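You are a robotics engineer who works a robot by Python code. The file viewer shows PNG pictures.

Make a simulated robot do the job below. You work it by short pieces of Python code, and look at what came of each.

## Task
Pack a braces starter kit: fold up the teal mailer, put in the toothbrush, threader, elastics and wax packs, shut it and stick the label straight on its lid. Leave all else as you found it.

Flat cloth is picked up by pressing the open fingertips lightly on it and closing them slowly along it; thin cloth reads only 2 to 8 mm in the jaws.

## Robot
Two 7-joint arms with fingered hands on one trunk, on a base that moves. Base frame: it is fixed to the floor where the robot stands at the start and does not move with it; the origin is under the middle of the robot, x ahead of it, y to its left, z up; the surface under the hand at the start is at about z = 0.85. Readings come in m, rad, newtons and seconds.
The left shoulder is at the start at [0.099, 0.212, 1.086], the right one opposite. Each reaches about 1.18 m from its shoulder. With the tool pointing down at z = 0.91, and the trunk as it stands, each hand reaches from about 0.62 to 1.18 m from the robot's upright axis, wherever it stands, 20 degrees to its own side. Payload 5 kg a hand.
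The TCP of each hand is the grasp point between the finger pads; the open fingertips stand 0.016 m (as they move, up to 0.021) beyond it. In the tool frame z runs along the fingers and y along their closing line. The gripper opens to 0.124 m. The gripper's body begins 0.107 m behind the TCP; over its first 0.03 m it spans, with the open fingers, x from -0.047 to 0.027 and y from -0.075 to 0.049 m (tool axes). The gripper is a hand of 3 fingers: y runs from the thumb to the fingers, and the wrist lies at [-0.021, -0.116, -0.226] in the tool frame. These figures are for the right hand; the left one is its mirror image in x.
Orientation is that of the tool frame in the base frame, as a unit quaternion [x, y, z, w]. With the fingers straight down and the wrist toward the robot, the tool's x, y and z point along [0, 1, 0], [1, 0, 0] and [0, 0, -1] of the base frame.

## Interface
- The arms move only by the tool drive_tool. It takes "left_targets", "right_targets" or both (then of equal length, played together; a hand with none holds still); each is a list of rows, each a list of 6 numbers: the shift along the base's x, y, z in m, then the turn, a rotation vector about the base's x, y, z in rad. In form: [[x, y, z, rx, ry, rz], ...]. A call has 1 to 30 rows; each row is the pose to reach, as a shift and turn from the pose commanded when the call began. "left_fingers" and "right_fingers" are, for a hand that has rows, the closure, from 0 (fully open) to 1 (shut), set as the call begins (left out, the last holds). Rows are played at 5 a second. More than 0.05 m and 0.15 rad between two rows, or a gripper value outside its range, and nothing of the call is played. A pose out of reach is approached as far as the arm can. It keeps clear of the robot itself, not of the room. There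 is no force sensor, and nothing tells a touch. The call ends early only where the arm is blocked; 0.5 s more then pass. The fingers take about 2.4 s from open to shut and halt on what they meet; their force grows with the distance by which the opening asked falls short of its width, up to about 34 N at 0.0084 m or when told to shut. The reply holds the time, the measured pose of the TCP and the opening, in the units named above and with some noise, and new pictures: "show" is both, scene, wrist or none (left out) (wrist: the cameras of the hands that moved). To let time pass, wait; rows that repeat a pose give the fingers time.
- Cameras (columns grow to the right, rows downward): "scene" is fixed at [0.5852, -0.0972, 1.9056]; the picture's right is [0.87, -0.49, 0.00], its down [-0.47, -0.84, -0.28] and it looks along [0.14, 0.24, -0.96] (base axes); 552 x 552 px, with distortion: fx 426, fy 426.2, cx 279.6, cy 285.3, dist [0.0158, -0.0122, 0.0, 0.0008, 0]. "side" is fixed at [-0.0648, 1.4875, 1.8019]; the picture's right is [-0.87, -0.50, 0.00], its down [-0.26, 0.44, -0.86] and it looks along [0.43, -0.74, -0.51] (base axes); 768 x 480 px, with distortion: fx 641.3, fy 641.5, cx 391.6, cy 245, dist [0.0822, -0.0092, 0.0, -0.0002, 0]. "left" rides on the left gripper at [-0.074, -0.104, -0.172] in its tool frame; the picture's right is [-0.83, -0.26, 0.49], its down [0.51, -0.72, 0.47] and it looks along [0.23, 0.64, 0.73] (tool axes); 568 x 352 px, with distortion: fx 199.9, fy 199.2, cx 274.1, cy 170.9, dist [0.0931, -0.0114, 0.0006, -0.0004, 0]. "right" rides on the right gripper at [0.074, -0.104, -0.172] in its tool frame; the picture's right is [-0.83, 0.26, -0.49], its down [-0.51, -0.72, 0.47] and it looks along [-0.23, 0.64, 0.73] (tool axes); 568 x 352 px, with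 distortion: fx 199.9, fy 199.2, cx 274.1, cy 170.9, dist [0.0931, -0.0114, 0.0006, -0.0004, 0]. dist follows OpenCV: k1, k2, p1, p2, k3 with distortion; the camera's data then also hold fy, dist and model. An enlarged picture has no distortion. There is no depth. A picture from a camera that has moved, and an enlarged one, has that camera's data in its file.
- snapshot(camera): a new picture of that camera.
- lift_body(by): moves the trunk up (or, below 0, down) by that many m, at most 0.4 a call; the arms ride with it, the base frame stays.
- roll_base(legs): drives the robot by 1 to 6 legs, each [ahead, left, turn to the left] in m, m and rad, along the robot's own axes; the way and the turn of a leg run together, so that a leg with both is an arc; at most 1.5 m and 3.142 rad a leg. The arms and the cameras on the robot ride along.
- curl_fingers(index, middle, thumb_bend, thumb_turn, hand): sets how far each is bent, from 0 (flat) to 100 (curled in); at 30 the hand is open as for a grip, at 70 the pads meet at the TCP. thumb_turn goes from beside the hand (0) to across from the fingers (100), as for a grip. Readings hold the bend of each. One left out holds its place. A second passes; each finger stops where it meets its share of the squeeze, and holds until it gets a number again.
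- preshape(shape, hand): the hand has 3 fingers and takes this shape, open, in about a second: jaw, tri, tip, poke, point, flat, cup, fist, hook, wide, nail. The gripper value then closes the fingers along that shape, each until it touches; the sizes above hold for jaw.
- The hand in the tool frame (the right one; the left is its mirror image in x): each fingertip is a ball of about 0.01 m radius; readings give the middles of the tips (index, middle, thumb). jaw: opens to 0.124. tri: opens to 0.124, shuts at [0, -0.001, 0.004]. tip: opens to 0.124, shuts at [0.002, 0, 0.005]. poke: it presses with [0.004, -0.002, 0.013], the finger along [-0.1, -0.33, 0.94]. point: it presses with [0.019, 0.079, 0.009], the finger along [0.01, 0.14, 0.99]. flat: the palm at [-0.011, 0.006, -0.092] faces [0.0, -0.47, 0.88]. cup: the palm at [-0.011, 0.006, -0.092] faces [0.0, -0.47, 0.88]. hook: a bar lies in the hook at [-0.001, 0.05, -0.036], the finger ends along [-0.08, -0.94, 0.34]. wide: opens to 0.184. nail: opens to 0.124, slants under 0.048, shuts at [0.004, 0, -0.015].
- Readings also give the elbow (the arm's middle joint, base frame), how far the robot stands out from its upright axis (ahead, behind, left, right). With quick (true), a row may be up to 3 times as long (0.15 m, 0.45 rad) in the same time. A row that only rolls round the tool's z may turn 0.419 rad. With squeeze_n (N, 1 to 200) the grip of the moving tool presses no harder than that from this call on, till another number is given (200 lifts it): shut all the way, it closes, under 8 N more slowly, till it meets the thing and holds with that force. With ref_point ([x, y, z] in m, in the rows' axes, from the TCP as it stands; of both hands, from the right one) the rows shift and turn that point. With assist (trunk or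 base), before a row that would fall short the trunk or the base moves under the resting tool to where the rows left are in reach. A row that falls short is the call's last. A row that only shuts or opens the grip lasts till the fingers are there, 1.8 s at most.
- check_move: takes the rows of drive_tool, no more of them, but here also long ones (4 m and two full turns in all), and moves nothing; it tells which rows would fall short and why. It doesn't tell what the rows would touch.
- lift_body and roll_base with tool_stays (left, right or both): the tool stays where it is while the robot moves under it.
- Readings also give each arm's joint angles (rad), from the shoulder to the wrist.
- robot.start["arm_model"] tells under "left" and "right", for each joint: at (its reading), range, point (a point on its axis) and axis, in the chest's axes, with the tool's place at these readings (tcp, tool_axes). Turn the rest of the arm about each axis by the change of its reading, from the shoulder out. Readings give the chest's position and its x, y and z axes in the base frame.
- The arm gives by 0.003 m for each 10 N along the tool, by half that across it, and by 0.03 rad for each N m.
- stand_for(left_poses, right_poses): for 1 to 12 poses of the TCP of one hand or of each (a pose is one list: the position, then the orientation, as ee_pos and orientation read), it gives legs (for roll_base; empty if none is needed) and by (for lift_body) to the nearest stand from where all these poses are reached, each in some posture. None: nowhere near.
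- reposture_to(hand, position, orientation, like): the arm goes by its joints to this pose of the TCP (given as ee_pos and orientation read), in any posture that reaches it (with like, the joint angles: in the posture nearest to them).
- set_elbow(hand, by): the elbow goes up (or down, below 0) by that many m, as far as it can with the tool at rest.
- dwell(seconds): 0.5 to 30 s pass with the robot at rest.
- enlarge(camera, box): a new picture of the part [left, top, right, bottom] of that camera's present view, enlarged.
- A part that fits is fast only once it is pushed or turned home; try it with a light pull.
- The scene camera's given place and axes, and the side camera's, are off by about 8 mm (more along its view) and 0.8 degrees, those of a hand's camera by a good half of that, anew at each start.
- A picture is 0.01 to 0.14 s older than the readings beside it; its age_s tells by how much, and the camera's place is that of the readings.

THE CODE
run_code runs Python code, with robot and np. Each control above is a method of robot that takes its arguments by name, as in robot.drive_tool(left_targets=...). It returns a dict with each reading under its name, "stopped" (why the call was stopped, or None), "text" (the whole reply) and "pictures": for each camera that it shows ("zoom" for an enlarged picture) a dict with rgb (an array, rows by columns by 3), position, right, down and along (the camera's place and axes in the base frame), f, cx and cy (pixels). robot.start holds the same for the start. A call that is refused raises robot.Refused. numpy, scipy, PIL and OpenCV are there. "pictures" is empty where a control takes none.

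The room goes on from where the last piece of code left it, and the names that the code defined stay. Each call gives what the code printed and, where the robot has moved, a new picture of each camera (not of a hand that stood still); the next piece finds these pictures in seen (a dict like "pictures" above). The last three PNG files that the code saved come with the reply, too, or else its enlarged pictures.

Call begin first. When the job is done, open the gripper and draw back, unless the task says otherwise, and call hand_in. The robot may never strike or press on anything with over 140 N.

Request:
begin()

```text
The code runs in /workdir/runs/start0.
clock: 0.0
left_ee_pos: [0.8318, 0.1911, 1.0354]
left_orientation: [0.707, 0.707, 0.0, -0.001]
left_finger_gap: 0.1236
left_shape: jaw
left_bend: [30.0, 30.0, 30.0, 97.0]
left_fingertips: [[-0.0089, 0.0712, 0.0039], [0.0166, 0.0708, 0.0048], [0.0, -0.0716, 0.0023]]
left_joint angles: [1.789, 0.525, -0.548, 1.763, 0.73, -1.909, 0.607]
left_elbow: [0.4991, 0.4367, 0.9462]
right_ee_pos: [0.6785, -0.3541, 0.969]
right_orientation: [0.708, 0.707, 0.0, -0.001]
right_finger_gap: 0.1236
right_shape: jaw
right_bend: [30.0, 30.0, 30.0, 97.0]
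right_fingertips: [[0.0091, 0.0712, 0.0042], [-0.0161, 0.0724, 0.005], [0.0002, -0.0715, 0.0018]]
right_joint angles: [1.494, 1.133, -0.452, 2.147, -2.042, 1.637, -2.435]
right_elbow: [0.2851, -0.6391, 0.9708]
trunk travel left (down, up): [-0.275, 0.288]
robot x, y, heading: [-0.0038, 0.0025, 0.004]
stands out: [0.927, 0.297, 0.529, 0.734]
chest position: [0.0823, -0.0002, 1.0986]
chest axes: [[0.8074, 0.0, -0.59], [0.0, 1.0, 0.0], [0.59, 0.0, 0.8074]]
at 0 s; pictures: scene, right, left, side
```

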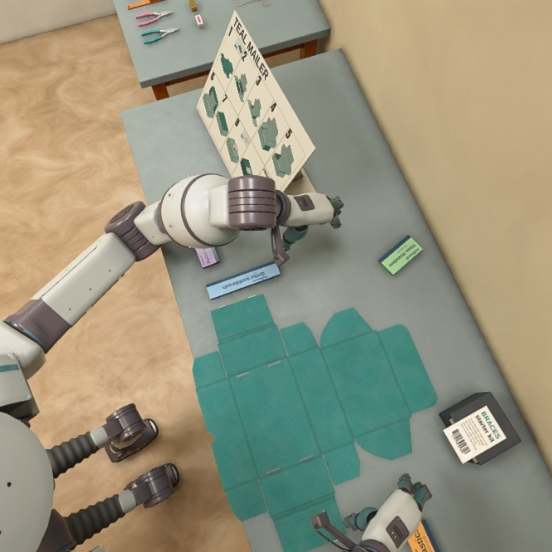

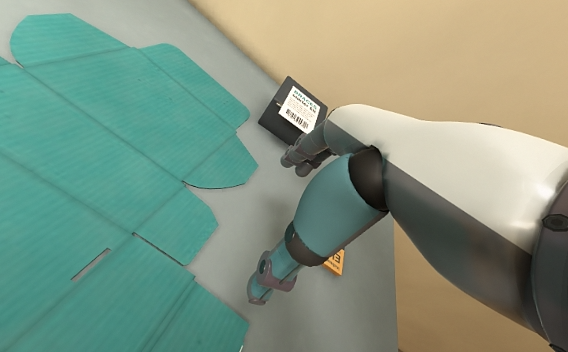

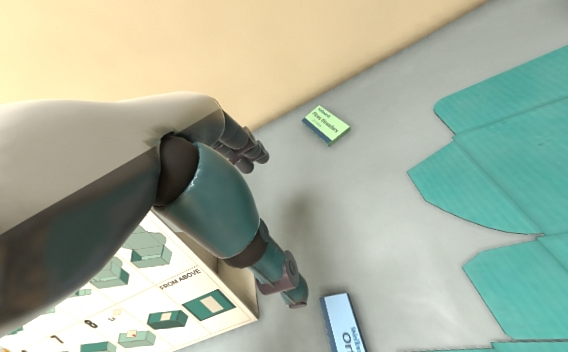

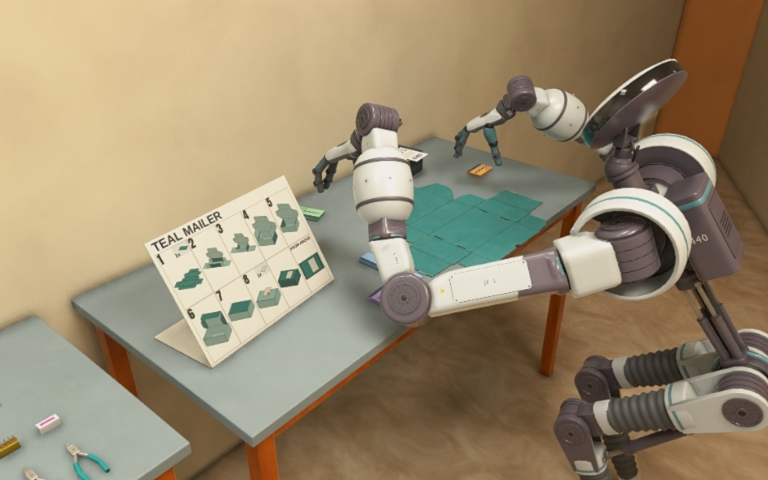

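```python
from PIL import Image
import cv2, json
def save(p,name):
    Image.fromarray(np.asarray(p['rgb']).astype(np.uint8)).save(name)
r=robot.enlarge(camera='side',box=[140,170,340,370]); save(r['pictures']['zoom'],'a.png')
print(r['pictures']['zoom']['rgb'].shape, r['text'])
r=robot.enlarge(camera='scene',box=[180,280,452,552]); save(r['pictures']['zoom'],'b.png')
r=robot.enlarge(camera='scene',box=[170,0,370,200]); save(r['pictures']['zoom'],'c.png')
print(robot.start.keys())
print(robot.start['arm_model'])
```

```text
(480, 768, 3) 2.41 times; it has an f, cx and cy of its own
dict_keys(['stopped', 'text', 'clock', 'left_ee_pos', 'left_orientation', 'left_finger_gap', 'left_shape', 'left_bend', 'left_fingertips', 'left_joint angles', 'left_elbow', 'right_ee_pos', 'right_orientation', 'right_finger_gap', 'right_shape', 'right_bend', 'right_fingertips', 'right_joint angles', 'right_elbow', 'trunk travel left (down, up)', 'robot x, y, heading', 'stands out', 'chest position', 'chest axes', 'pictures', 'arm_model'])
{'left': {'at': [1.78966, 0.52447, -0.54786, 1.76366, 0.72867, -1.90974, 0.60772], 'range': [[-1.15192, 2.96706], [-0.40143, 2.56563], [-2.56563, 2.56563], [0.03491, 2.51327], [-2.86234, 2.86234], [-2.00713, 2.00713], [-3.00197, 3.00197]], 'point': [[0.02, 0.1279, 0.0], [0.02, 0.2117, 0.0], [0.1413, 0.2836, 0.027], [0.4267, 0.4351, 0.1218], [0.4437, 0.3736, 0.2529], [0.4155, 0.2119, 0.5044], [0.4682, 0.2119, 0.4884]], 'axis': [[0.0, -1.0, 0.0], [-0.217, 0.0, 0.9762], [-0.8449, -0.5008, -0.1879], [0.5304, -0.7389, -0.4156], [0.0939, 0.5384, -0.8374], [-0.1654, -0.821, -0.5464], [-0.9571, 0.0, 0.2897]], 'slides': [False, False, False, False, False, False, False], 'tcp': [0.6421, 0.1905, 0.3906], 'tool_axes': [[0.0, 1.0, -0.0001], [0.8074, 0.0001, 0.59], [0.59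, 0.0, -0.8074]]}, 'right': {'at': [1.49453, 1.13202, -0.45134, 2.14745, -2.04134, 1.6366, -2.43386], 'range': [[-1.15192, 2.96706], [-0.40143, 2.56563], [-2.56563, 2.56563], [0.03491, 2.51327], [-2.86234, 2.86234], [-2.00713, 2.00713], [-3.00197, 3.00197]], 'point': [[0.02, -0.128, 0.0], [0.02, -0.2117, 0.0], [0.0808, -0.3417, -0.0046], [0.2393, -0.6382, 0.0157], [0.2832, -0.5701, 0.1369], [0.3302, -0.3752, 0.3605], [0.3828, -0.3752, 0.3446]], 'axis': [[0.0, -1.0, 0.0], [-0.0761, 0.0, -0.9971], [0.4236, -0.9053, -0.0323], [-0.779, -0.3823, 0.4969], [0.1565, 0.6489, 0.7446], [-0.188, 0.7597, -0.6225], [0.9572, -0.0002, -0.2893]], 'slides': [False, False, False, False, False, False, False], 'tcp': [0.5568, -0.354, 0.2468], 'tool_axes': [[0.0001, 1.0, -0.0003], [0.8071, 0.0001, 0.5904], [0.5904, -0.0003, -0.8071]]}}
at 0 s; pictures: a.png, b.png, c.png
```

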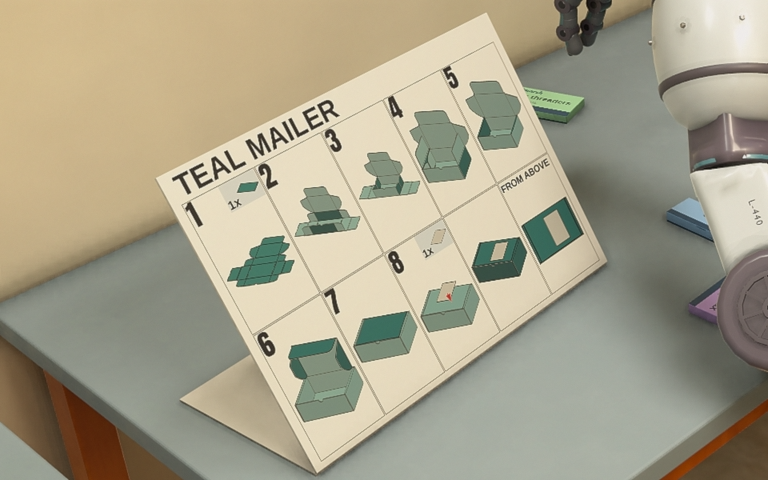

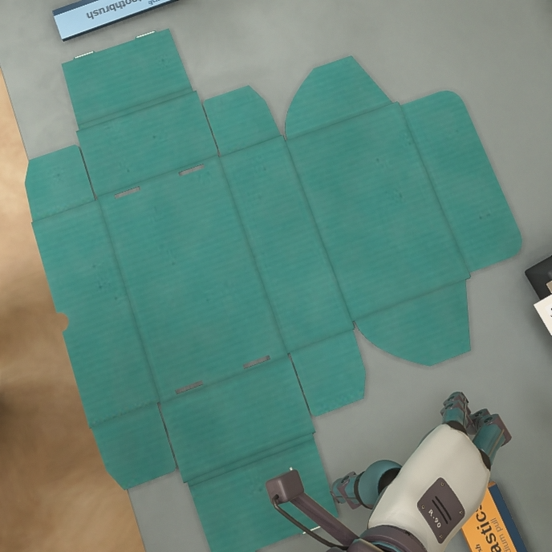

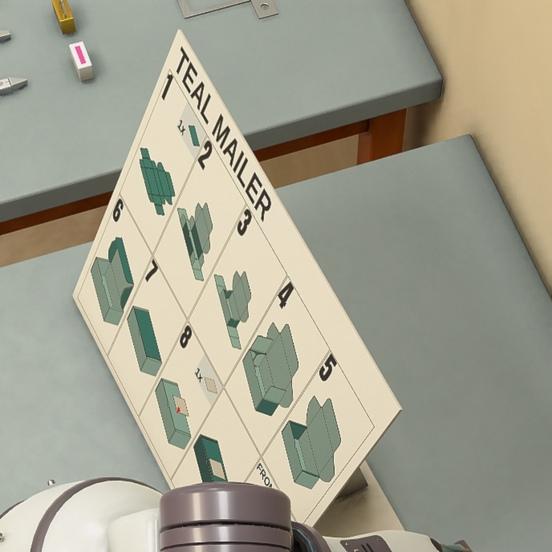

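```python
r=robot.enlarge(camera='side',box=[165,215,265,300]); save(r['pictures']['zoom'],'a.png')
r=robot.enlarge(camera='side',box=[220,185,320,270]); save(r['pictures']['zoom'],'b.png')
r=robot.enlarge(camera='side',box=[190,270,300,355]); save(r['pictures']['zoom'],'c.png')
```

```text
at 0 s; pictures: a.png, b.png, c.png
```

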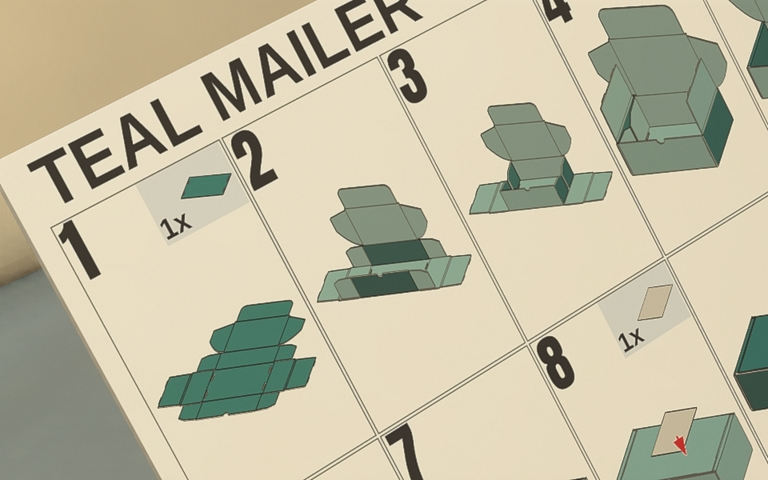

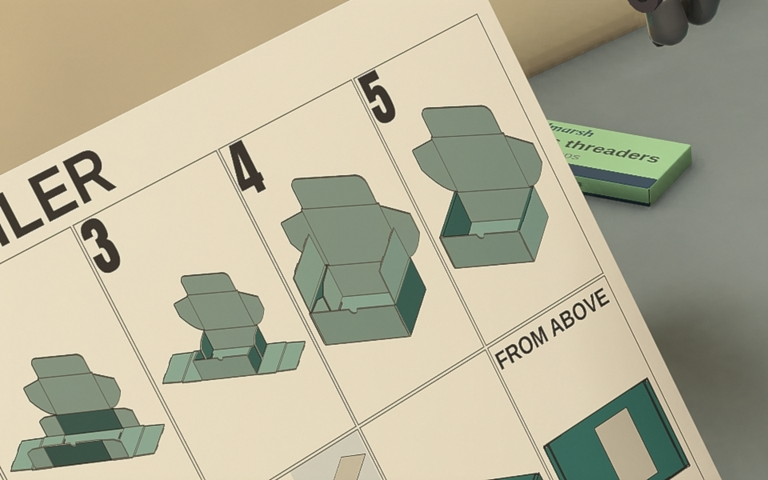

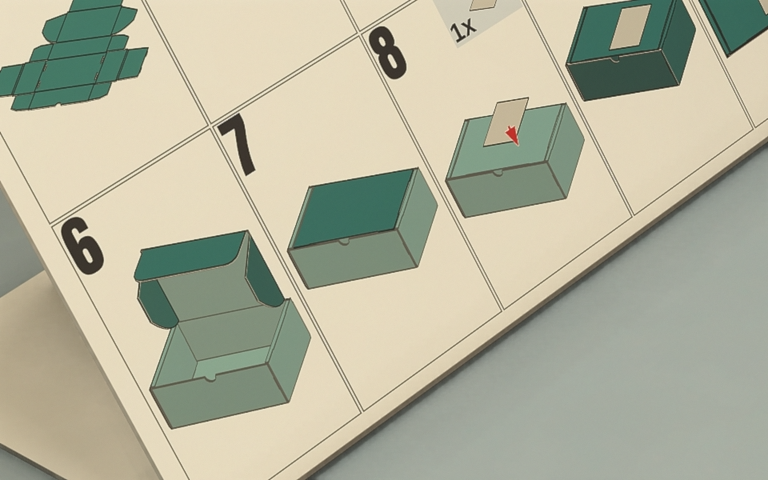

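```python
r=robot.enlarge(camera='side',box=[250,225,340,305]); save(r['pictures']['zoom'],'a.png')
r=robot.enlarge(camera='scene',box=[430,380,530,480]); save(r['pictures']['zoom'],'b.png')
r=robot.enlarge(camera='side',box=[380,120,560,280]); save(r['pictures']['zoom'],'c.png')
```

```text
at 0 s; pictures: a.png, b.png, c.png
```

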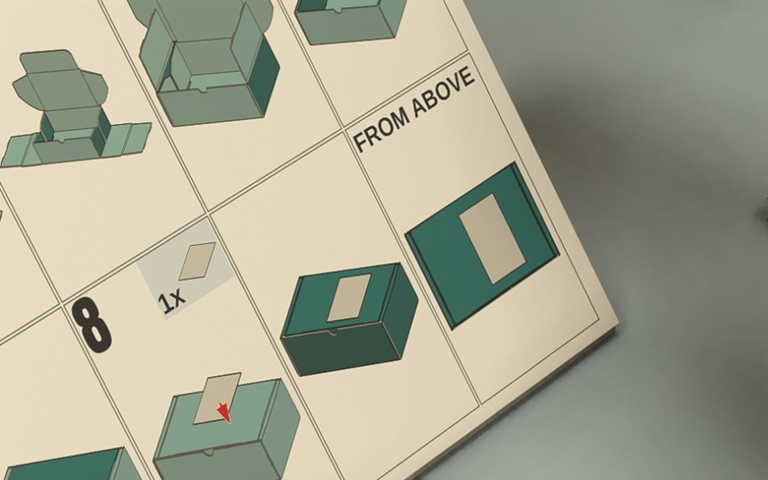

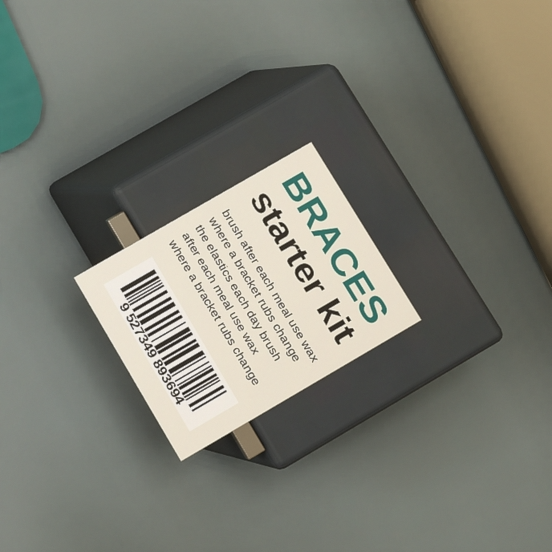

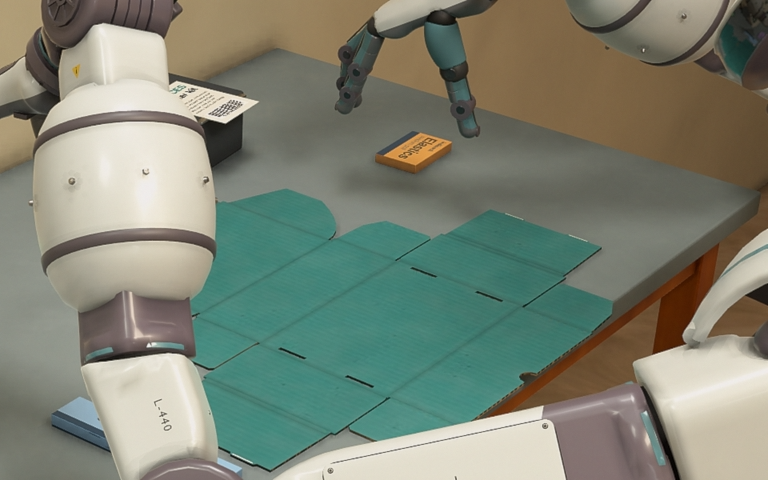

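```python
from scipy.spatial.transform import Rotation as Rot
p=robot.start['pictures']['scene']
print({k:v for k,v in p.items() if k!='rgb'})
p=robot.start['pictures']['left']
print({k:v for k,v in p.items() if k!='rgb'})
def camK(p):
    K=np.array([[p['f'],0,p['cx']],[0,p.get('fy',p['f']),p['cy']],[0,0,1.]])
    d=np.array(p.get('dist',[0,0,0,0,0]) if p.get('dist') is not None else [0]*5,float)
    R=np.array([p['right'],p['down'],p['along']],float)
    u,s,vt=np.linalg.svd(R); R=u@vt
    return K,d,R,np.array(p['position'],float)
def proj(p,P):
    K,d,R,c=camK(p); P=np.asarray(P,float); sh=P.shape
    Q=(P.reshape(-1,3)-c)@R.T
    x=Q[:,0]/Q[:,2]; y=Q[:,1]/Q[:,2]; r2=x*x+y*y
    k=1+d[0]*r2+d[1]*r2**2+d[4]*r2**3
    xd=x*k+2*d[2]*x*y+d[3]*(r2+2*x*x); yd=y*k+d[2]*(r2+2*y*y)+2*d[3]*x*y
    uv=np.stack([K[0,0]*xd+K[0,2],K[1,1]*yd+K[1,2]],1)
    uv[(Q[:,2]<=0)|(r2>5)]=-1e4
    return uv.reshape(sh[:-1]+(2,))
def ray(p,uv):
    K,d,R,c=camK(p)
    n=cv2.undistortPointsIter(np.array(uv,float).reshape(-1,1,2),K,d,None,None,(3,50,1e-9)).reshape(-1,2)
    v=np.c_[n,np.ones(len(n))]@R
    return c,v/np.linalg.norm(v,axis=1,keepdims=True)
def back(p,uv,z):
    c,v=ray(p,uv); t=(z-c[2])/v[:,2]; return c+v*t[:,None]
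def tri(obs):
    A=np.zeros((3,3));b=np.zeros(3)
    for p,uv in obs:
        c,v=ray(p,[uv]); v=v[0]; M=np.eye(3)-np.outer(v,v); A+=M; b+=M@c
    X=np.linalg.solve(A,b)
    res=[]
    for p,uv in obs:
        c,v=ray(p,[uv]); v=v[0]; res.append(np.linalg.norm(np.cross(X-c,v)))
    return X,np.round(res,4)
def topmap(p,x0,x1,y0,y1,z,s=1000,grid=0.05,name=None):
    # up=+x, left=+y
    xs=np.arange(x1,x0,-1/s); ys=np.arange(y1,y0,-1/s)
    X,Y=np.meshgrid(xs,ys,indexing='ij')
    uv=proj(p,np.stack([X,Y,np.full_like(X,z)],-1)).astype(np.float32)
    im=cv2.remap(np.asarray(p['rgb']).astype(np.uint8),uv[...,0],uv[...,1],cv2.INTER_CUBIC)
    if grid:
        for x in np.arange(np.ceil(x0/grid)*grid,x1,grid):
            r=int(round((x1-x)*s)); cv2.putText(im,'%.2f'%x,(0,r),0,0.35,(255,0,0),1)
            for y in np.arange(np.ceil(y0/grid)*grid,y1,grid):
                c=int(round((y1-y)*s)); cv2.drawMarker(im,(c,r),(255,0,0),0,5,1)
        for y in np.arange(np.ceil(y0/grid)*grid,y1,grid):
            c=int(round((y1-y)*s)); cv2.putText(im,'%.2f'%y,(c-12,10),0,0.35,(255,0,0),1)
    if name: Image.fromarray(im).save(name)
    return im
S0=robot.start['pictures']
topmap(S0['scene'],0.3,1.15,-0.55,0.6,0.85,s=900,name='a.png');
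topmap(S0['side'],0.3,1.15,-0.65,0.6,0.85,s=800,name='b.png');
```

```text
{'position': array([ 0.5852, -0.0972,  1.9056]), 'right': array([ 0.8715, -0.4904,  0.    ]), 'down': array([-0.4708, -0.8367, -0.2798]), 'along': array([ 0.1372,  0.2439, -0.96  ]), 'f': 426.0, 'cx': 279.6, 'cy': 285.3, 'fy': 426.2, 'dist': array([ 0.0158, -0.0122,  0.    ,  0.0008,  0.    ]), 'model': 'radial', 'age_s': 0.054}
{'position': array([0.7291, 0.1163, 1.2066]), 'right': array([-0.2605, -0.8306, -0.4923]), 'down': array([-0.7219,  0.5061, -0.4718]), 'along': array([ 0.641 ,  0.2324, -0.7314]), 'f': 199.9, 'cx': 274.1, 'cy': 170.9, 'fy': 199.2, 'dist': array([ 0.0931, -0.0114,  0.0006, -0.0004,  0.    ]), 'model': 'radial', 'age_s': 0.04}
at 0 s; pictures: a.png, b.png
```

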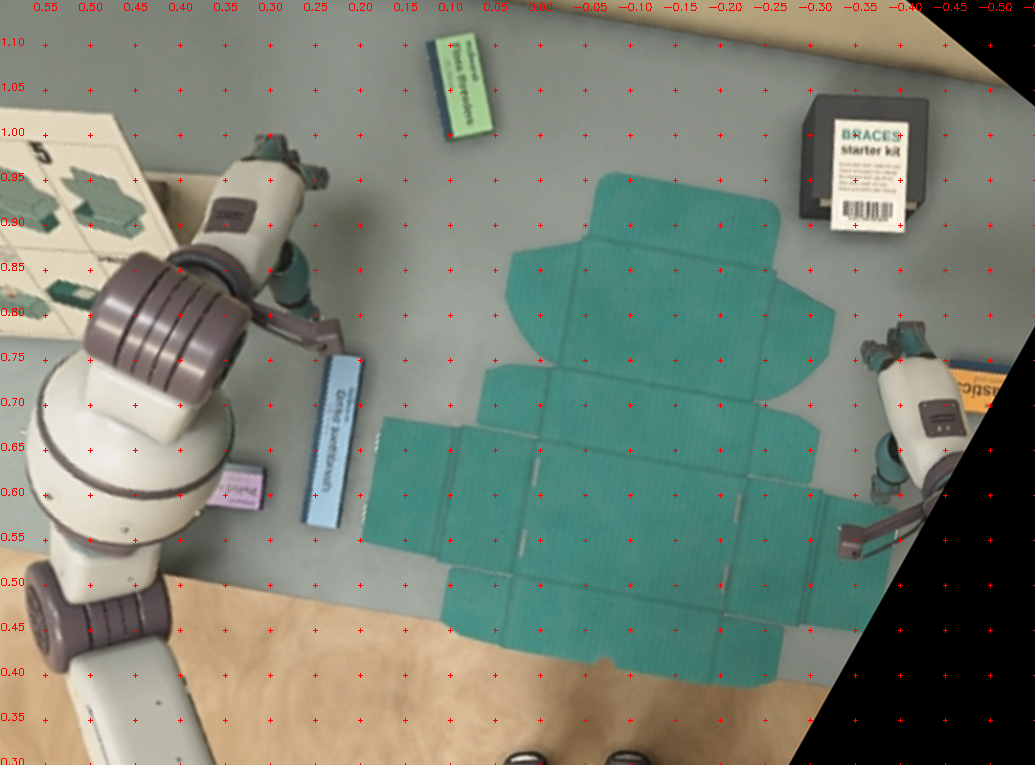

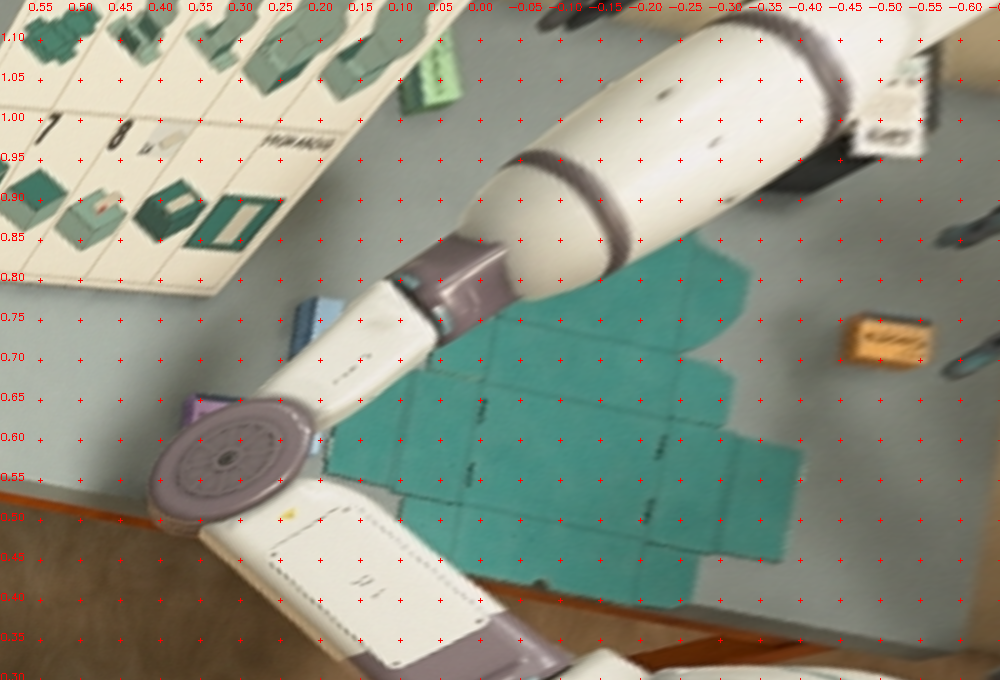

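```python
def zoom(cam,box):
    return robot.enlarge(camera=cam,box=[int(b) for b in box])['pictures']['zoom']
def zoom_at(cam,P,half,p=None):
    p=p or S0[cam]
    uv=proj(p,np.array(P,float))
    H,W=p['rgb'].shape[:2]
    hx=half*W/H; hy=half
    l=int(np.clip(uv[0]-hx,0,W-2*hx)); t=int(np.clip(uv[1]-hy,0,H-2*hy))
    return zoom(cam,[l,t,l+int(2*hx),t+int(2*hy)])
z1=zoom('scene',[180,280,330,430]); z2=zoom('scene',[190,402,340,552]); z3=zoom('scene',[295,295,465,465])
save(z1,'a.png');save(z2,'b.png');save(z3,'c.png')
print({k:v for k,v in z1.items() if k!='rgb'})
```

```text
{'position': array([ 0.5852, -0.0972,  1.9056]), 'right': array([ 0.8715, -0.4904,  0.    ]), 'down': array([-0.4708, -0.8367, -0.2798]), 'along': array([ 0.1372,  0.2439, -0.96  ]), 'f': 1568.1, 'cx': 366.6, 'cy': 19.9, 'age_s': 0.054}
at 0 s; pictures: a.png, b.png, c.png
```

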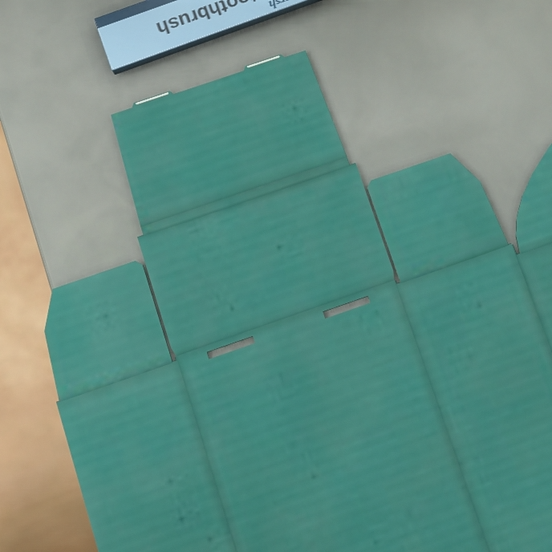

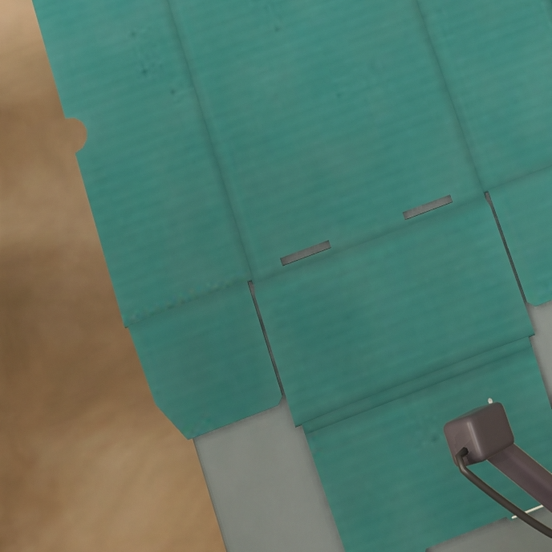

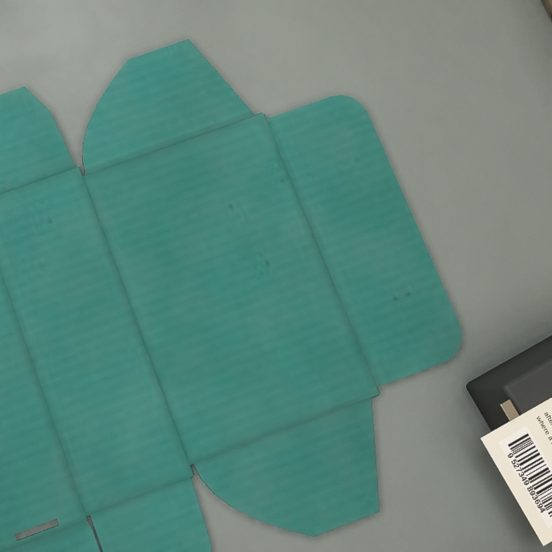

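```python
np.set_printoptions(precision=4,suppress=True,linewidth=160)
Z=0.852
pts={
'FL':(z1,(175,361)),'BL':(z1,(398,283)),'FR':(z2,(251,281)),'BR':(z2,(487,192)),
'frontTopL':(z1,(57,402)),'frontTopR':(z2,(126,327)),'notch':(z2,(87,133)),
'earFL_tip_in':(z1,(137,261)),'earFL_tip_out':(z1,(52,290)),'earFL_ch':(z1,(45,330)),
'sideL_f':(z1,(139,237)),'sideL_b':(z1,(356,164)),'innerL_f0':(z1,(141,225)),'innerL_f':(z1,(111,114)),'innerL_b':(z1,(304,51)),
'tabL1a':(z1,(134,103)),'tabL1b':(z1,(169,92)),'tabL2a':(z1,(246,66)),'tabL2b':(z1,(280,56)),
'slotL1a':(z1,(207,352)),'slotL1b':(z1,(255,343)),'slotL2a':(z1,(324,311)),'slotL2b':(z1,(369,303)),
'earBL_tip_in':(z1,(371,182)),'earBL_tip_out':(z1,(451,153)),'earBL_ch':(z1,(484,186)),'backTopL':(z1,(515,246)),
'lidBL':(z3,(84,174)),'lidBR':(z3,(193,464)),'lidFL':(z3,(263,113)),'lidFR':(z3,(380,395)),
'dustL1':(z3,(128,59)),'dustL2':(z3,(189,40)),'dustL3':(z3,(254,114)),'dustR1':(z3,(316,537)),'dustR2':(z3,(381,512)),'dustR3':(z3,(374,399)),
'tuckL':(z3,(372,118)),'tuckR':(z3,(461,335)),'tuckL0':(z3,(270,118)),'tuckR0':(z3,(379,388)),
'sideR_f':(z2,(296,427)),'sideR_b':(z2,(534,336)),
}
W={k:back(p,[uv],Z)[0] for k,(p,uv) in pts.items()}
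c0=(W['FL']+W['BL']+W['FR']+W['BR'])/4
ey=(W['FL']+W['BL']-W['FR']-W['BR']); ey/=np.linalg.norm(ey)
ex=np.array([ey[1],-ey[0],0])
print(c0,np.degrees(np.arctan2(ex[1],ex[0])))
e2=(W['lidFL']+W['lidFR']-W['frontTopL']-W['frontTopR']);print(np.degrees(np.arctan2(e2[1],e2[0])))
for k,v in W.items(): print(k,v[:2],np.round([1000*(v-c0)@ex,1000*(v-c0)@ey],1))
```

```text
[ 0.5671 -0.1012  0.852 ] -10.117428430337647
-10.297732459738846
FL [0.5112 0.0285] [-77.8 117.8]
BL [0.6644 0.0008] [ 77.8 117.5]
FR [ 0.4697 -0.2033] [ -78.  -117.6]
BR [ 0.6232 -0.2307] [  78.  -117.7]
frontTopL [0.4319 0.043 ] [-158.4  118.2]
frontTopR [ 0.3905 -0.1885] [-158.5 -117. ]
notch [ 0.4205 -0.0766] [-148.7   -1.6]
earFL_tip_in [0.5193 0.0993] [-82.3 188.9]
earFL_tip_out [0.4611 0.1099] [-141.4  189.1]
earFL_ch [0.4455 0.0885] [-153.1  165.4]
sideL_f [0.5277 0.1129] [-76.4 203.9]
sideL_b [0.6793 0.0848] [ 77.8 202.8]
innerL_f0 [0.5326 0.1195] [-72.7 211.2]
innerL_f [0.5495 0.1979] [-69.9 291.3]
innerL_b [0.6868 0.1722] [ 69.8 290.1]
tabL1a [0.5668 0.1971] [-52.7 293.5]
tabL1b [0.5914 0.1922] [-27.6 293. ]
tabL2a [0.6465 0.1824] [ 28.3 293.1]
tabL2b [0.6705 0.1772] [ 52.9 292.2]
slotL1a [0.5323 0.0233] [-56.2 116.4]
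slotL1b [0.5626 0.0129] [-24.5 111.5]
slotL2a [0.6124 0.0089] [ 25.2 116.3]
slotL2b [ 0.641  -0.0012] [ 55.2 111.4]
earBL_tip_in [0.6821 0.069 ] [ 83.3 187.7]
earBL_tip_out [0.7396 0.0597] [141.5 188.6]
earBL_ch [0.7476 0.029 ] [154.8 159.8]
backTopL [ 0.7451 -0.0163] [160.3 114.8]
lidBL [ 0.7446 -0.0208] [160.6 110.2]
lidBR [ 0.706  -0.2372] [ 160.6 -109.5]
lidFL [ 0.8884 -0.0481] [306.9 108.7]
lidFR [ 0.8495 -0.2637] [ 306.6 -110.4]
dustL1 [0.8201 0.0389] [224.5 182.3]
dustL2 [0.8695 0.0285] [274.9 180.8]
dustL3 [ 0.8819 -0.0454] [300.1 110.2]
dustR1 [ 0.7558 -0.3211] [ 224.4 -183.3]
dustR2 [ 0.8052 -0.3299] [ 274.5 -183.3]
dustR3 [ 0.8442 -0.2639] [ 301.3 -111.5]
tuckL [ 0.9591 -0.0924] [384.3  77.5]
tuckR [ 0.9252 -0.258 ] [380.1 -91.5]
tuckL0 [ 0.8909 -0.054 ] [310.5 103.3]
tuckR0 [ 0.8516 -0.2593] [ 307.9 -105.7]
sideR_f [ 0.4546 -0.2878] [ -78.  -203.5]
sideR_b [ 0.6059 -0.3155] [  75.8 -204.2]
at 0 s; pictures: none, as the robot has not moved
```

```python
from scipy.optimize import least_squares
AM=robot.start['arm_model']
last=dict(robot.start)
def upd(r):
    global last
    for k,v in r.items():
        if k not in('pictures',): last[k]=v
    return r
def chest():
    return np.array(last['chest position'],float), np.array(last['chest axes'],float).T
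def fk_chest(h,q):
    m=AM[h]; T=np.eye(4); pts=[]
    for i in range(7):
        p=np.array(m['point'][i]); a=np.array(m['axis'][i]); a=a/np.linalg.norm(a)
        pts.append(T[:3,:3]@p+T[:3,3])
        R=Rot.from_rotvec(a*(q[i]-m['at'][i])).as_matrix()
        A=np.eye(4);A[:3,:3]=R;A[:3,3]=p-R@p
        T=T@A
    return T[:3,:3]@np.array(m['tcp'])+T[:3,3], T[:3,:3]@np.array(m['tool_axes']).T, np.array(pts)
def fk(h,q,ch=None):
    c,C=ch or chest(); p,R,pts=fk_chest(h,q)
    return c+C@p, C@R, pts@C.T+c
for h in('left','right'):
    p,R,pts=fk(h,last[h+'_joint angles']); print(p,Rot.from_matrix(R).as_quat()); print(pts)
# table height by triangulation
R0=S0['right'];L0=S0['left']
im=cv2.resize(np.asarray(R0['rgb']),None,fx=2,fy=2,interpolation=cv2.INTER_CUBIC)
for k in ['BR','lidBR','lidFR','dustR1','dustR2','sideR_b','lidBL','dustL1','dustL2']:
    uv=proj(R0,W[k])*2+0.5; cv2.drawMarker(im,tuple(int(x) for x in uv),(255,0,0),0,10,1)
Image.fromarray(im).save('a.png')
im=cv2.resize(np.asarray(L0['rgb']),None,fx=2,fy=2,interpolation=cv2.INTER_CUBIC)
for k in W:
    uv=proj(L0,W[k])*2+0.5; cv2.drawMarker(im,tuple(int(x) for x in uv),(255,0,0),0,10,1)
Image.fromarray(im).save('b.png')
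```

```text
[0.8312 0.1905 1.0345] [ 0.7074  0.7068 -0.0006 -0.0004]
[[0.0984 0.1277 1.0868]
 [0.0984 0.2115 1.0868]
 [0.2122 0.2835 1.037 ]
 [0.4985 0.4351 0.945 ]
 [0.5897 0.3737 1.0407]
 [0.7157 0.212  1.2602]
 [0.7488 0.212  1.2161]]
[ 0.6774 -0.355   0.9688] [ 0.7073  0.707  -0.001   0.0006]
[[ 0.0984 -0.1282  1.0868]
 [ 0.0984 -0.2119  1.0868]
 [ 0.1447 -0.342   1.0473]
 [ 0.2844 -0.6386  0.9702]
 [ 0.3915 -0.5706  1.042 ]
 [ 0.5618 -0.3757  1.1945]
 [ 0.5948 -0.3758  1.1505]]
at 0 s; pictures: a.png, b.png
```

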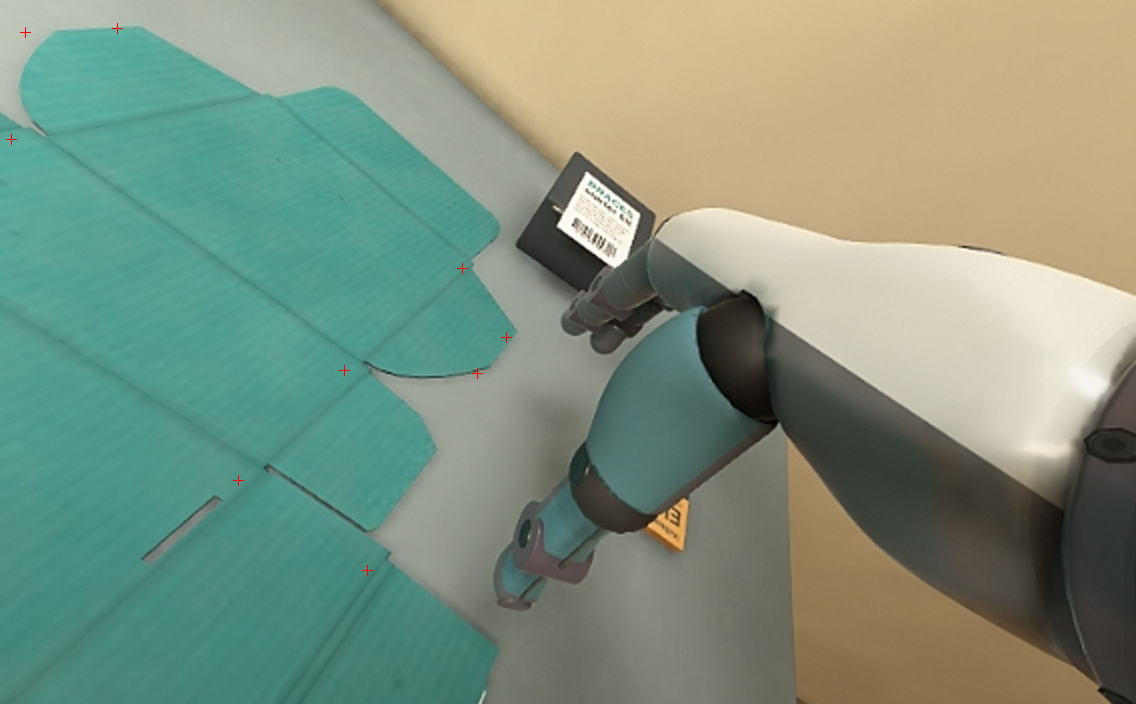

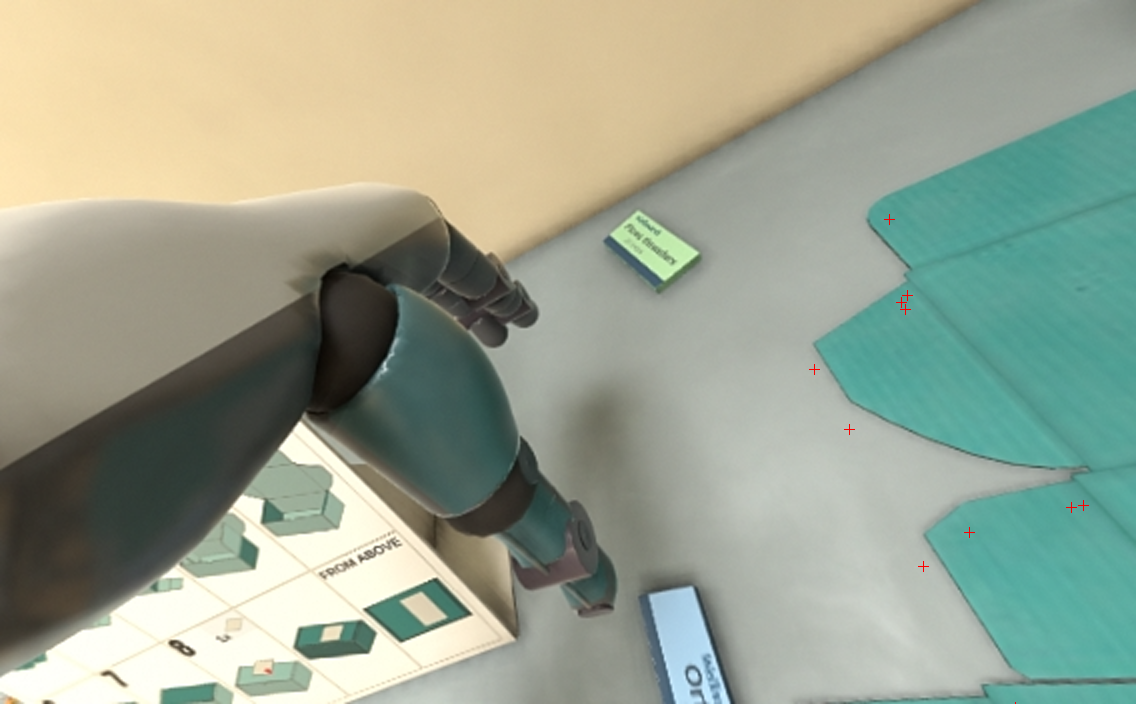

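```python
cmd={}
def meas(h): return np.array(last[h+'_ee_pos'],float), Rot.from_quat(last[h+'_orientation'])
def sync(hs=('left','right')):
    for h in hs: cmd[h]=meas(h)
cmd['left']=(np.array([0.8315,0.1908,1.035]),Rot.from_quat([1,1,0,0]))
cmd['right']=(np.array([0.678,-0.3545,0.969]),Rot.from_quat([1,1,0,0]))
def interp(a,b,t):
    return a[0]+(b[0]-a[0])*t, Rot.from_rotvec((b[1]*a[1].inv()).as_rotvec()*t)*a[1]
def nsteps(a,b,step,rstep):
    return max(1,int(np.ceil(np.linalg.norm(b[0]-a[0])/step-1e-9)),int(np.ceil((b[1]*a[1].inv()).magnitude()/rstep-1e-9)))
def rows_from(a,poses):
    return [[float(x) for x in np.r_[p-a[0],(R*a[1].inv()).as_rotvec()]] for p,R in poses]
def status(hs=('left','right')):
    for h in hs:
        p,R=meas(h); e=p-cmd[h][0]; er=(R*cmd[h][1].inv()).as_rotvec()
        print(h,'p',p,'err mm',np.round(e*1000,1),'rot',np.round(er,3),'gap',last[h+'_finger_gap'],'q',np.round(last[h+'_joint angles'],2))
def move(left=None,right=None,step=0.03,rstep=0.12,lf=None,rf=None,show='none',hold=0,quiet=False,**kw):
    """left/right: pose or list of waypoints (p,Rot); lists are played in step"""
    W_={}
    for h,w in(('left',left),('right',right)):
        if w is None: continue
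        if isinstance(w,tuple): w=[w]
        W_[h]=[(np.array(p,float),R) for p,R in w]
    n=max(len(w) for w in W_.values())
    for h in W_: W_[h]=[cmd[h]]+W_[h]+[W_[h][-1]]*(n-len(W_[h]))
    P={h:[] for h in W_}
    for i in range(n):
        k=max(nsteps(W_[h][i],W_[h][i+1],step,rstep) for h in W_)
        for h in W_: P[h]+=[interp(W_[h][i],W_[h][i+1],(j+1)/k) for j in range(k)]
    for h in P: P[h]+=[P[h][-1]]*hold
    N=len(next(iter(P.values()))); i=0; r=None
    while i<N:
        j=min(N,i+30)
        for h in P:
            for k in range(i,j):
                if (P[h][k][1]*cmd[h][1].inv()).magnitude()>2.8: j=k;break
        a=dict(kw)
        for h in P:
            a[h+'_targets']=rows_from(cmd[h],P[h][i:j])
            f=lf if h=='left' else rf
            if f is not None and i==0: a[h+'_fingers']=float(f)
        a['show']=show if j==N else 'none'
        r=upd(robot.drive_tool(**a))
        if r['stopped']:
            print('STOPPED',r['stopped']); print(r['text'][:600])
            sync(list(P)); status(list(P)); r['ok']=False
            return r
        for h in P: cmd[h]=P[h][j-1]
        i=j
    r['ok']=True
    if not quiet: status(list(P))
    return r
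r=move(left=(np.array([0.80,0.15,1.10]),cmd['left'][1]),right=(np.array([0.72,-0.33,1.10]),cmd['right'][1]))
print(r['text'])
r=upd(robot.roll_base(legs=[[-0.17,0.03,-0.18]])); print(r['text']); sync()
```

```text
left p [0.7993 0.1495 1.0994] err mm [-0.7 -0.5 -0.6] rot [0.003 0.    0.   ] gap 0.1236 q [ 2.05  0.62 -0.82  1.79  0.98 -1.87  0.83]
right p [ 0.7195 -0.3279  1.1005] err mm [-0.5  2.1  0.5] rot [ 0.     0.003 -0.001] gap 0.1238 q [ 1.97  1.01 -0.71  1.95 -1.94  1.78 -2.44]
clock: 1.5
left_ee_pos: [0.7993, 0.1495, 1.0994]
left_orientation: [0.707, 0.707, 0.001, -0.001]
left_finger_gap: 0.1236
left_shape: jaw
left_bend: [30.0, 30.0, 30.0, 97.0]
left_fingertips: [[-0.0089, 0.0712, 0.0039], [0.0166, 0.0708, 0.0048], [0.0, -0.0716, 0.0023]]
left_joint angles: [2.051, 0.618, -0.824, 1.787, 0.979, -1.868, 0.834]
left_elbow: [0.5038, 0.4676, 1.0472]
right_ee_pos: [0.7195, -0.3279, 1.1005]
right_orientation: [0.708, 0.707, -0.001, -0.001]
right_finger_gap: 0.1238
right_shape: jaw
right_bend: [30.0, 30.0, 30.0, 97.0]
right_fingertips: [[0.0091, 0.0712, 0.0042], [-0.0161, 0.0724, 0.005], [0.0002, -0.0715, 0.0018]]
right_joint angles: [1.972, 1.014, -0.707, 1.951, -1.939, 1.784, -2.438]
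right_elbow: [0.3692, -0.6052, 1.0532]
left joints allow a turn about the tool's z of: [2.967, -2.443]
right joints allow a turn about the tool's z of: [1.571, -0.524]
trunk travel left (down, up): [-0.275, 0.288]
robot x, y, heading: [-0.0039, 0.0025, 0.004]
stands out: [0.896, 0.297, 0.563, 0.702]
chest position: [0.0819, -0.0001, 1.0986]
chest axes: [[0.8076, -0.0001, -0.5898], [0.0, 1.0, -0.0001], [0.5898, 0.0, 0.8076]]
clock: 3.6
left_ee_pos: [0.6486, 0.0479, 1.0967]
left_orientation: [0.768, 0.641, 0.0, -0.001]
left_finger_gap: 0.1236
left_shape: jaw
left_bend: [30.0, 30.0, 30.0, 97.0]
left_fingertips: [[-0.0089, 0.0712, 0.0039], [0.0166, 0.0708, 0.0048], [0.0, -0.0716, 0.0023]]
left_joint angles: [2.051, 0.616, -0.822, 1.785, 0.979, -1.868, 0.833]
left_elbow: [0.414, 0.414, 1.05]
right_ee_pos: [0.4814, -0.4065, 1.0994]
right_orientation: [0.767, 0.641, 0.0, 0.0]
right_finger_gap: 0.1238
right_shape: jaw
right_bend: [30.0, 30.0, 30.0, 97.0]
right_fingertips: [[0.0091, 0.0712, 0.0042], [-0.0161, 0.0724, 0.005], [0.0002, -0.0715, 0.0018]]
right_joint angles: [1.969, 1.018, -0.705, 1.955, -1.941, 1.78, -2.436]
right_elbow: [0.0875, -0.618, 1.046]
trunk travel left (down, up): [-0.275, 0.289]
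robot x, y, heading: [-0.1688, 0.044, -0.181]
stands out: [0.897, 0.297, 0.563, 0.702]
chest position: [-0.0852, 0.0317, 1.0987]
chest axes: [[0.7941, -0.1441, -0.5905], [0.1786, 0.9839, 0.0], [0.581, -0.1054, 0.807]]
at 4 s; pictures: scene, right, left, side
```

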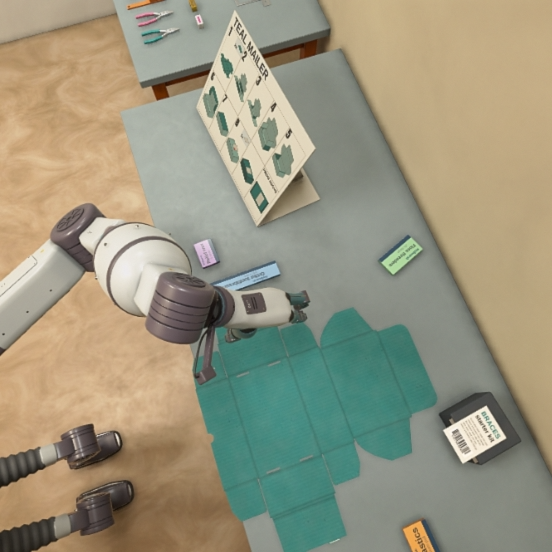

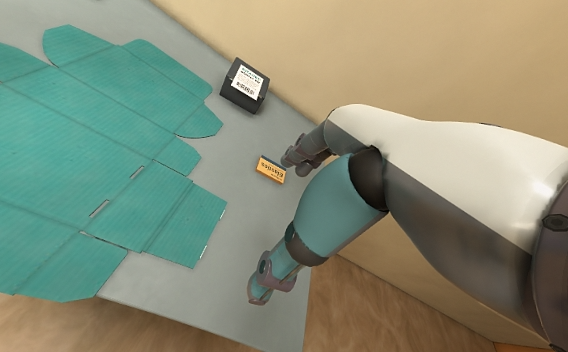

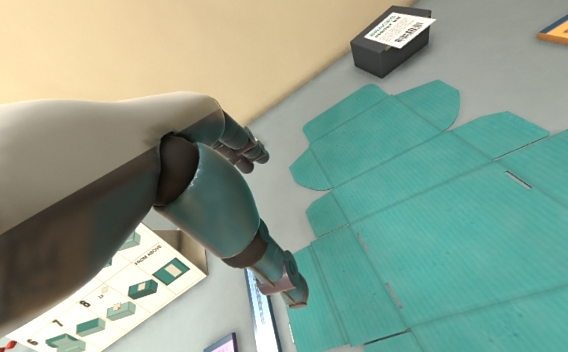

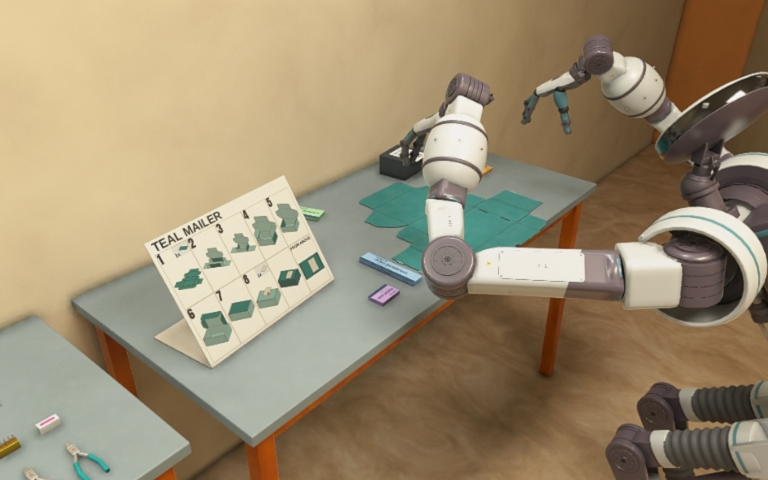

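```python
CAL=[('left',L0),('right',R0),('left',seen['left']),('right',seen['right'])]
print({k:v for k,v in seen['left'].items() if k!='rgb'})
r=upd(robot.lift_body(by=0.18)); sync()
print(r['text'])
```

```text
{'position': array([ 0.5329, -0.0059,  1.2686]), 'right': array([-0.4055, -0.7708, -0.4914]), 'down': array([-0.6196,  0.627 , -0.4722]), 'along': array([ 0.6721,  0.1129, -0.7318]), 'f': 199.9, 'cx': 274.1, 'cy': 170.9, 'fy': 199.2, 'dist': array([ 0.0931, -0.0114,  0.0006, -0.0004,  0.    ]), 'model': 'radial', 'age_s': 0.039}
clock: 6.4
left_ee_pos: [0.6469, 0.0478, 1.2766]
left_orientation: [0.768, 0.64, 0.002, -0.002]
left_finger_gap: 0.1236
left_shape: jaw
left_bend: [30.0, 30.0, 30.0, 97.0]
left_fingertips: [[-0.0089, 0.0712, 0.0039], [0.0166, 0.0708, 0.0048], [0.0, -0.0716, 0.0023]]
left_joint angles: [1.756, 0.461, -0.614, 1.691, 0.768, -1.967, 0.656]
left_elbow: [0.3951, 0.3575, 1.1779]
right_ee_pos: [0.4826, -0.4065, 1.2781]
right_orientation: [0.768, 0.641, -0.002, -0.001]
right_finger_gap: 0.1238
right_shape: jaw
right_bend: [30.0, 30.0, 30.0, 97.0]
right_fingertips: [[0.0091, 0.0712, 0.0042], [-0.0161, 0.0724, 0.005], [0.0002, -0.0715, 0.0018]]
right_joint angles: [1.862, 0.998, -0.813, 1.868, -1.941, 1.73, -2.461]
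right_elbow: [0.0692, -0.6086, 1.2412]
trunk travel left (down, up): [-0.455, 0.109]
robot x, y, heading: [-0.1688, 0.044, -0.181]
stands out: [0.897, 0.26, 0.5, 0.695]
chest position: [-0.1168, 0.0367, 1.2687]
chest axes: [[0.889, -0.1614, -0.4285], [0.1786, 0.9839, 0.0], [0.4216, -0.0766, 0.9036]]
at 6 s; pictures: scene, right, left, side
```

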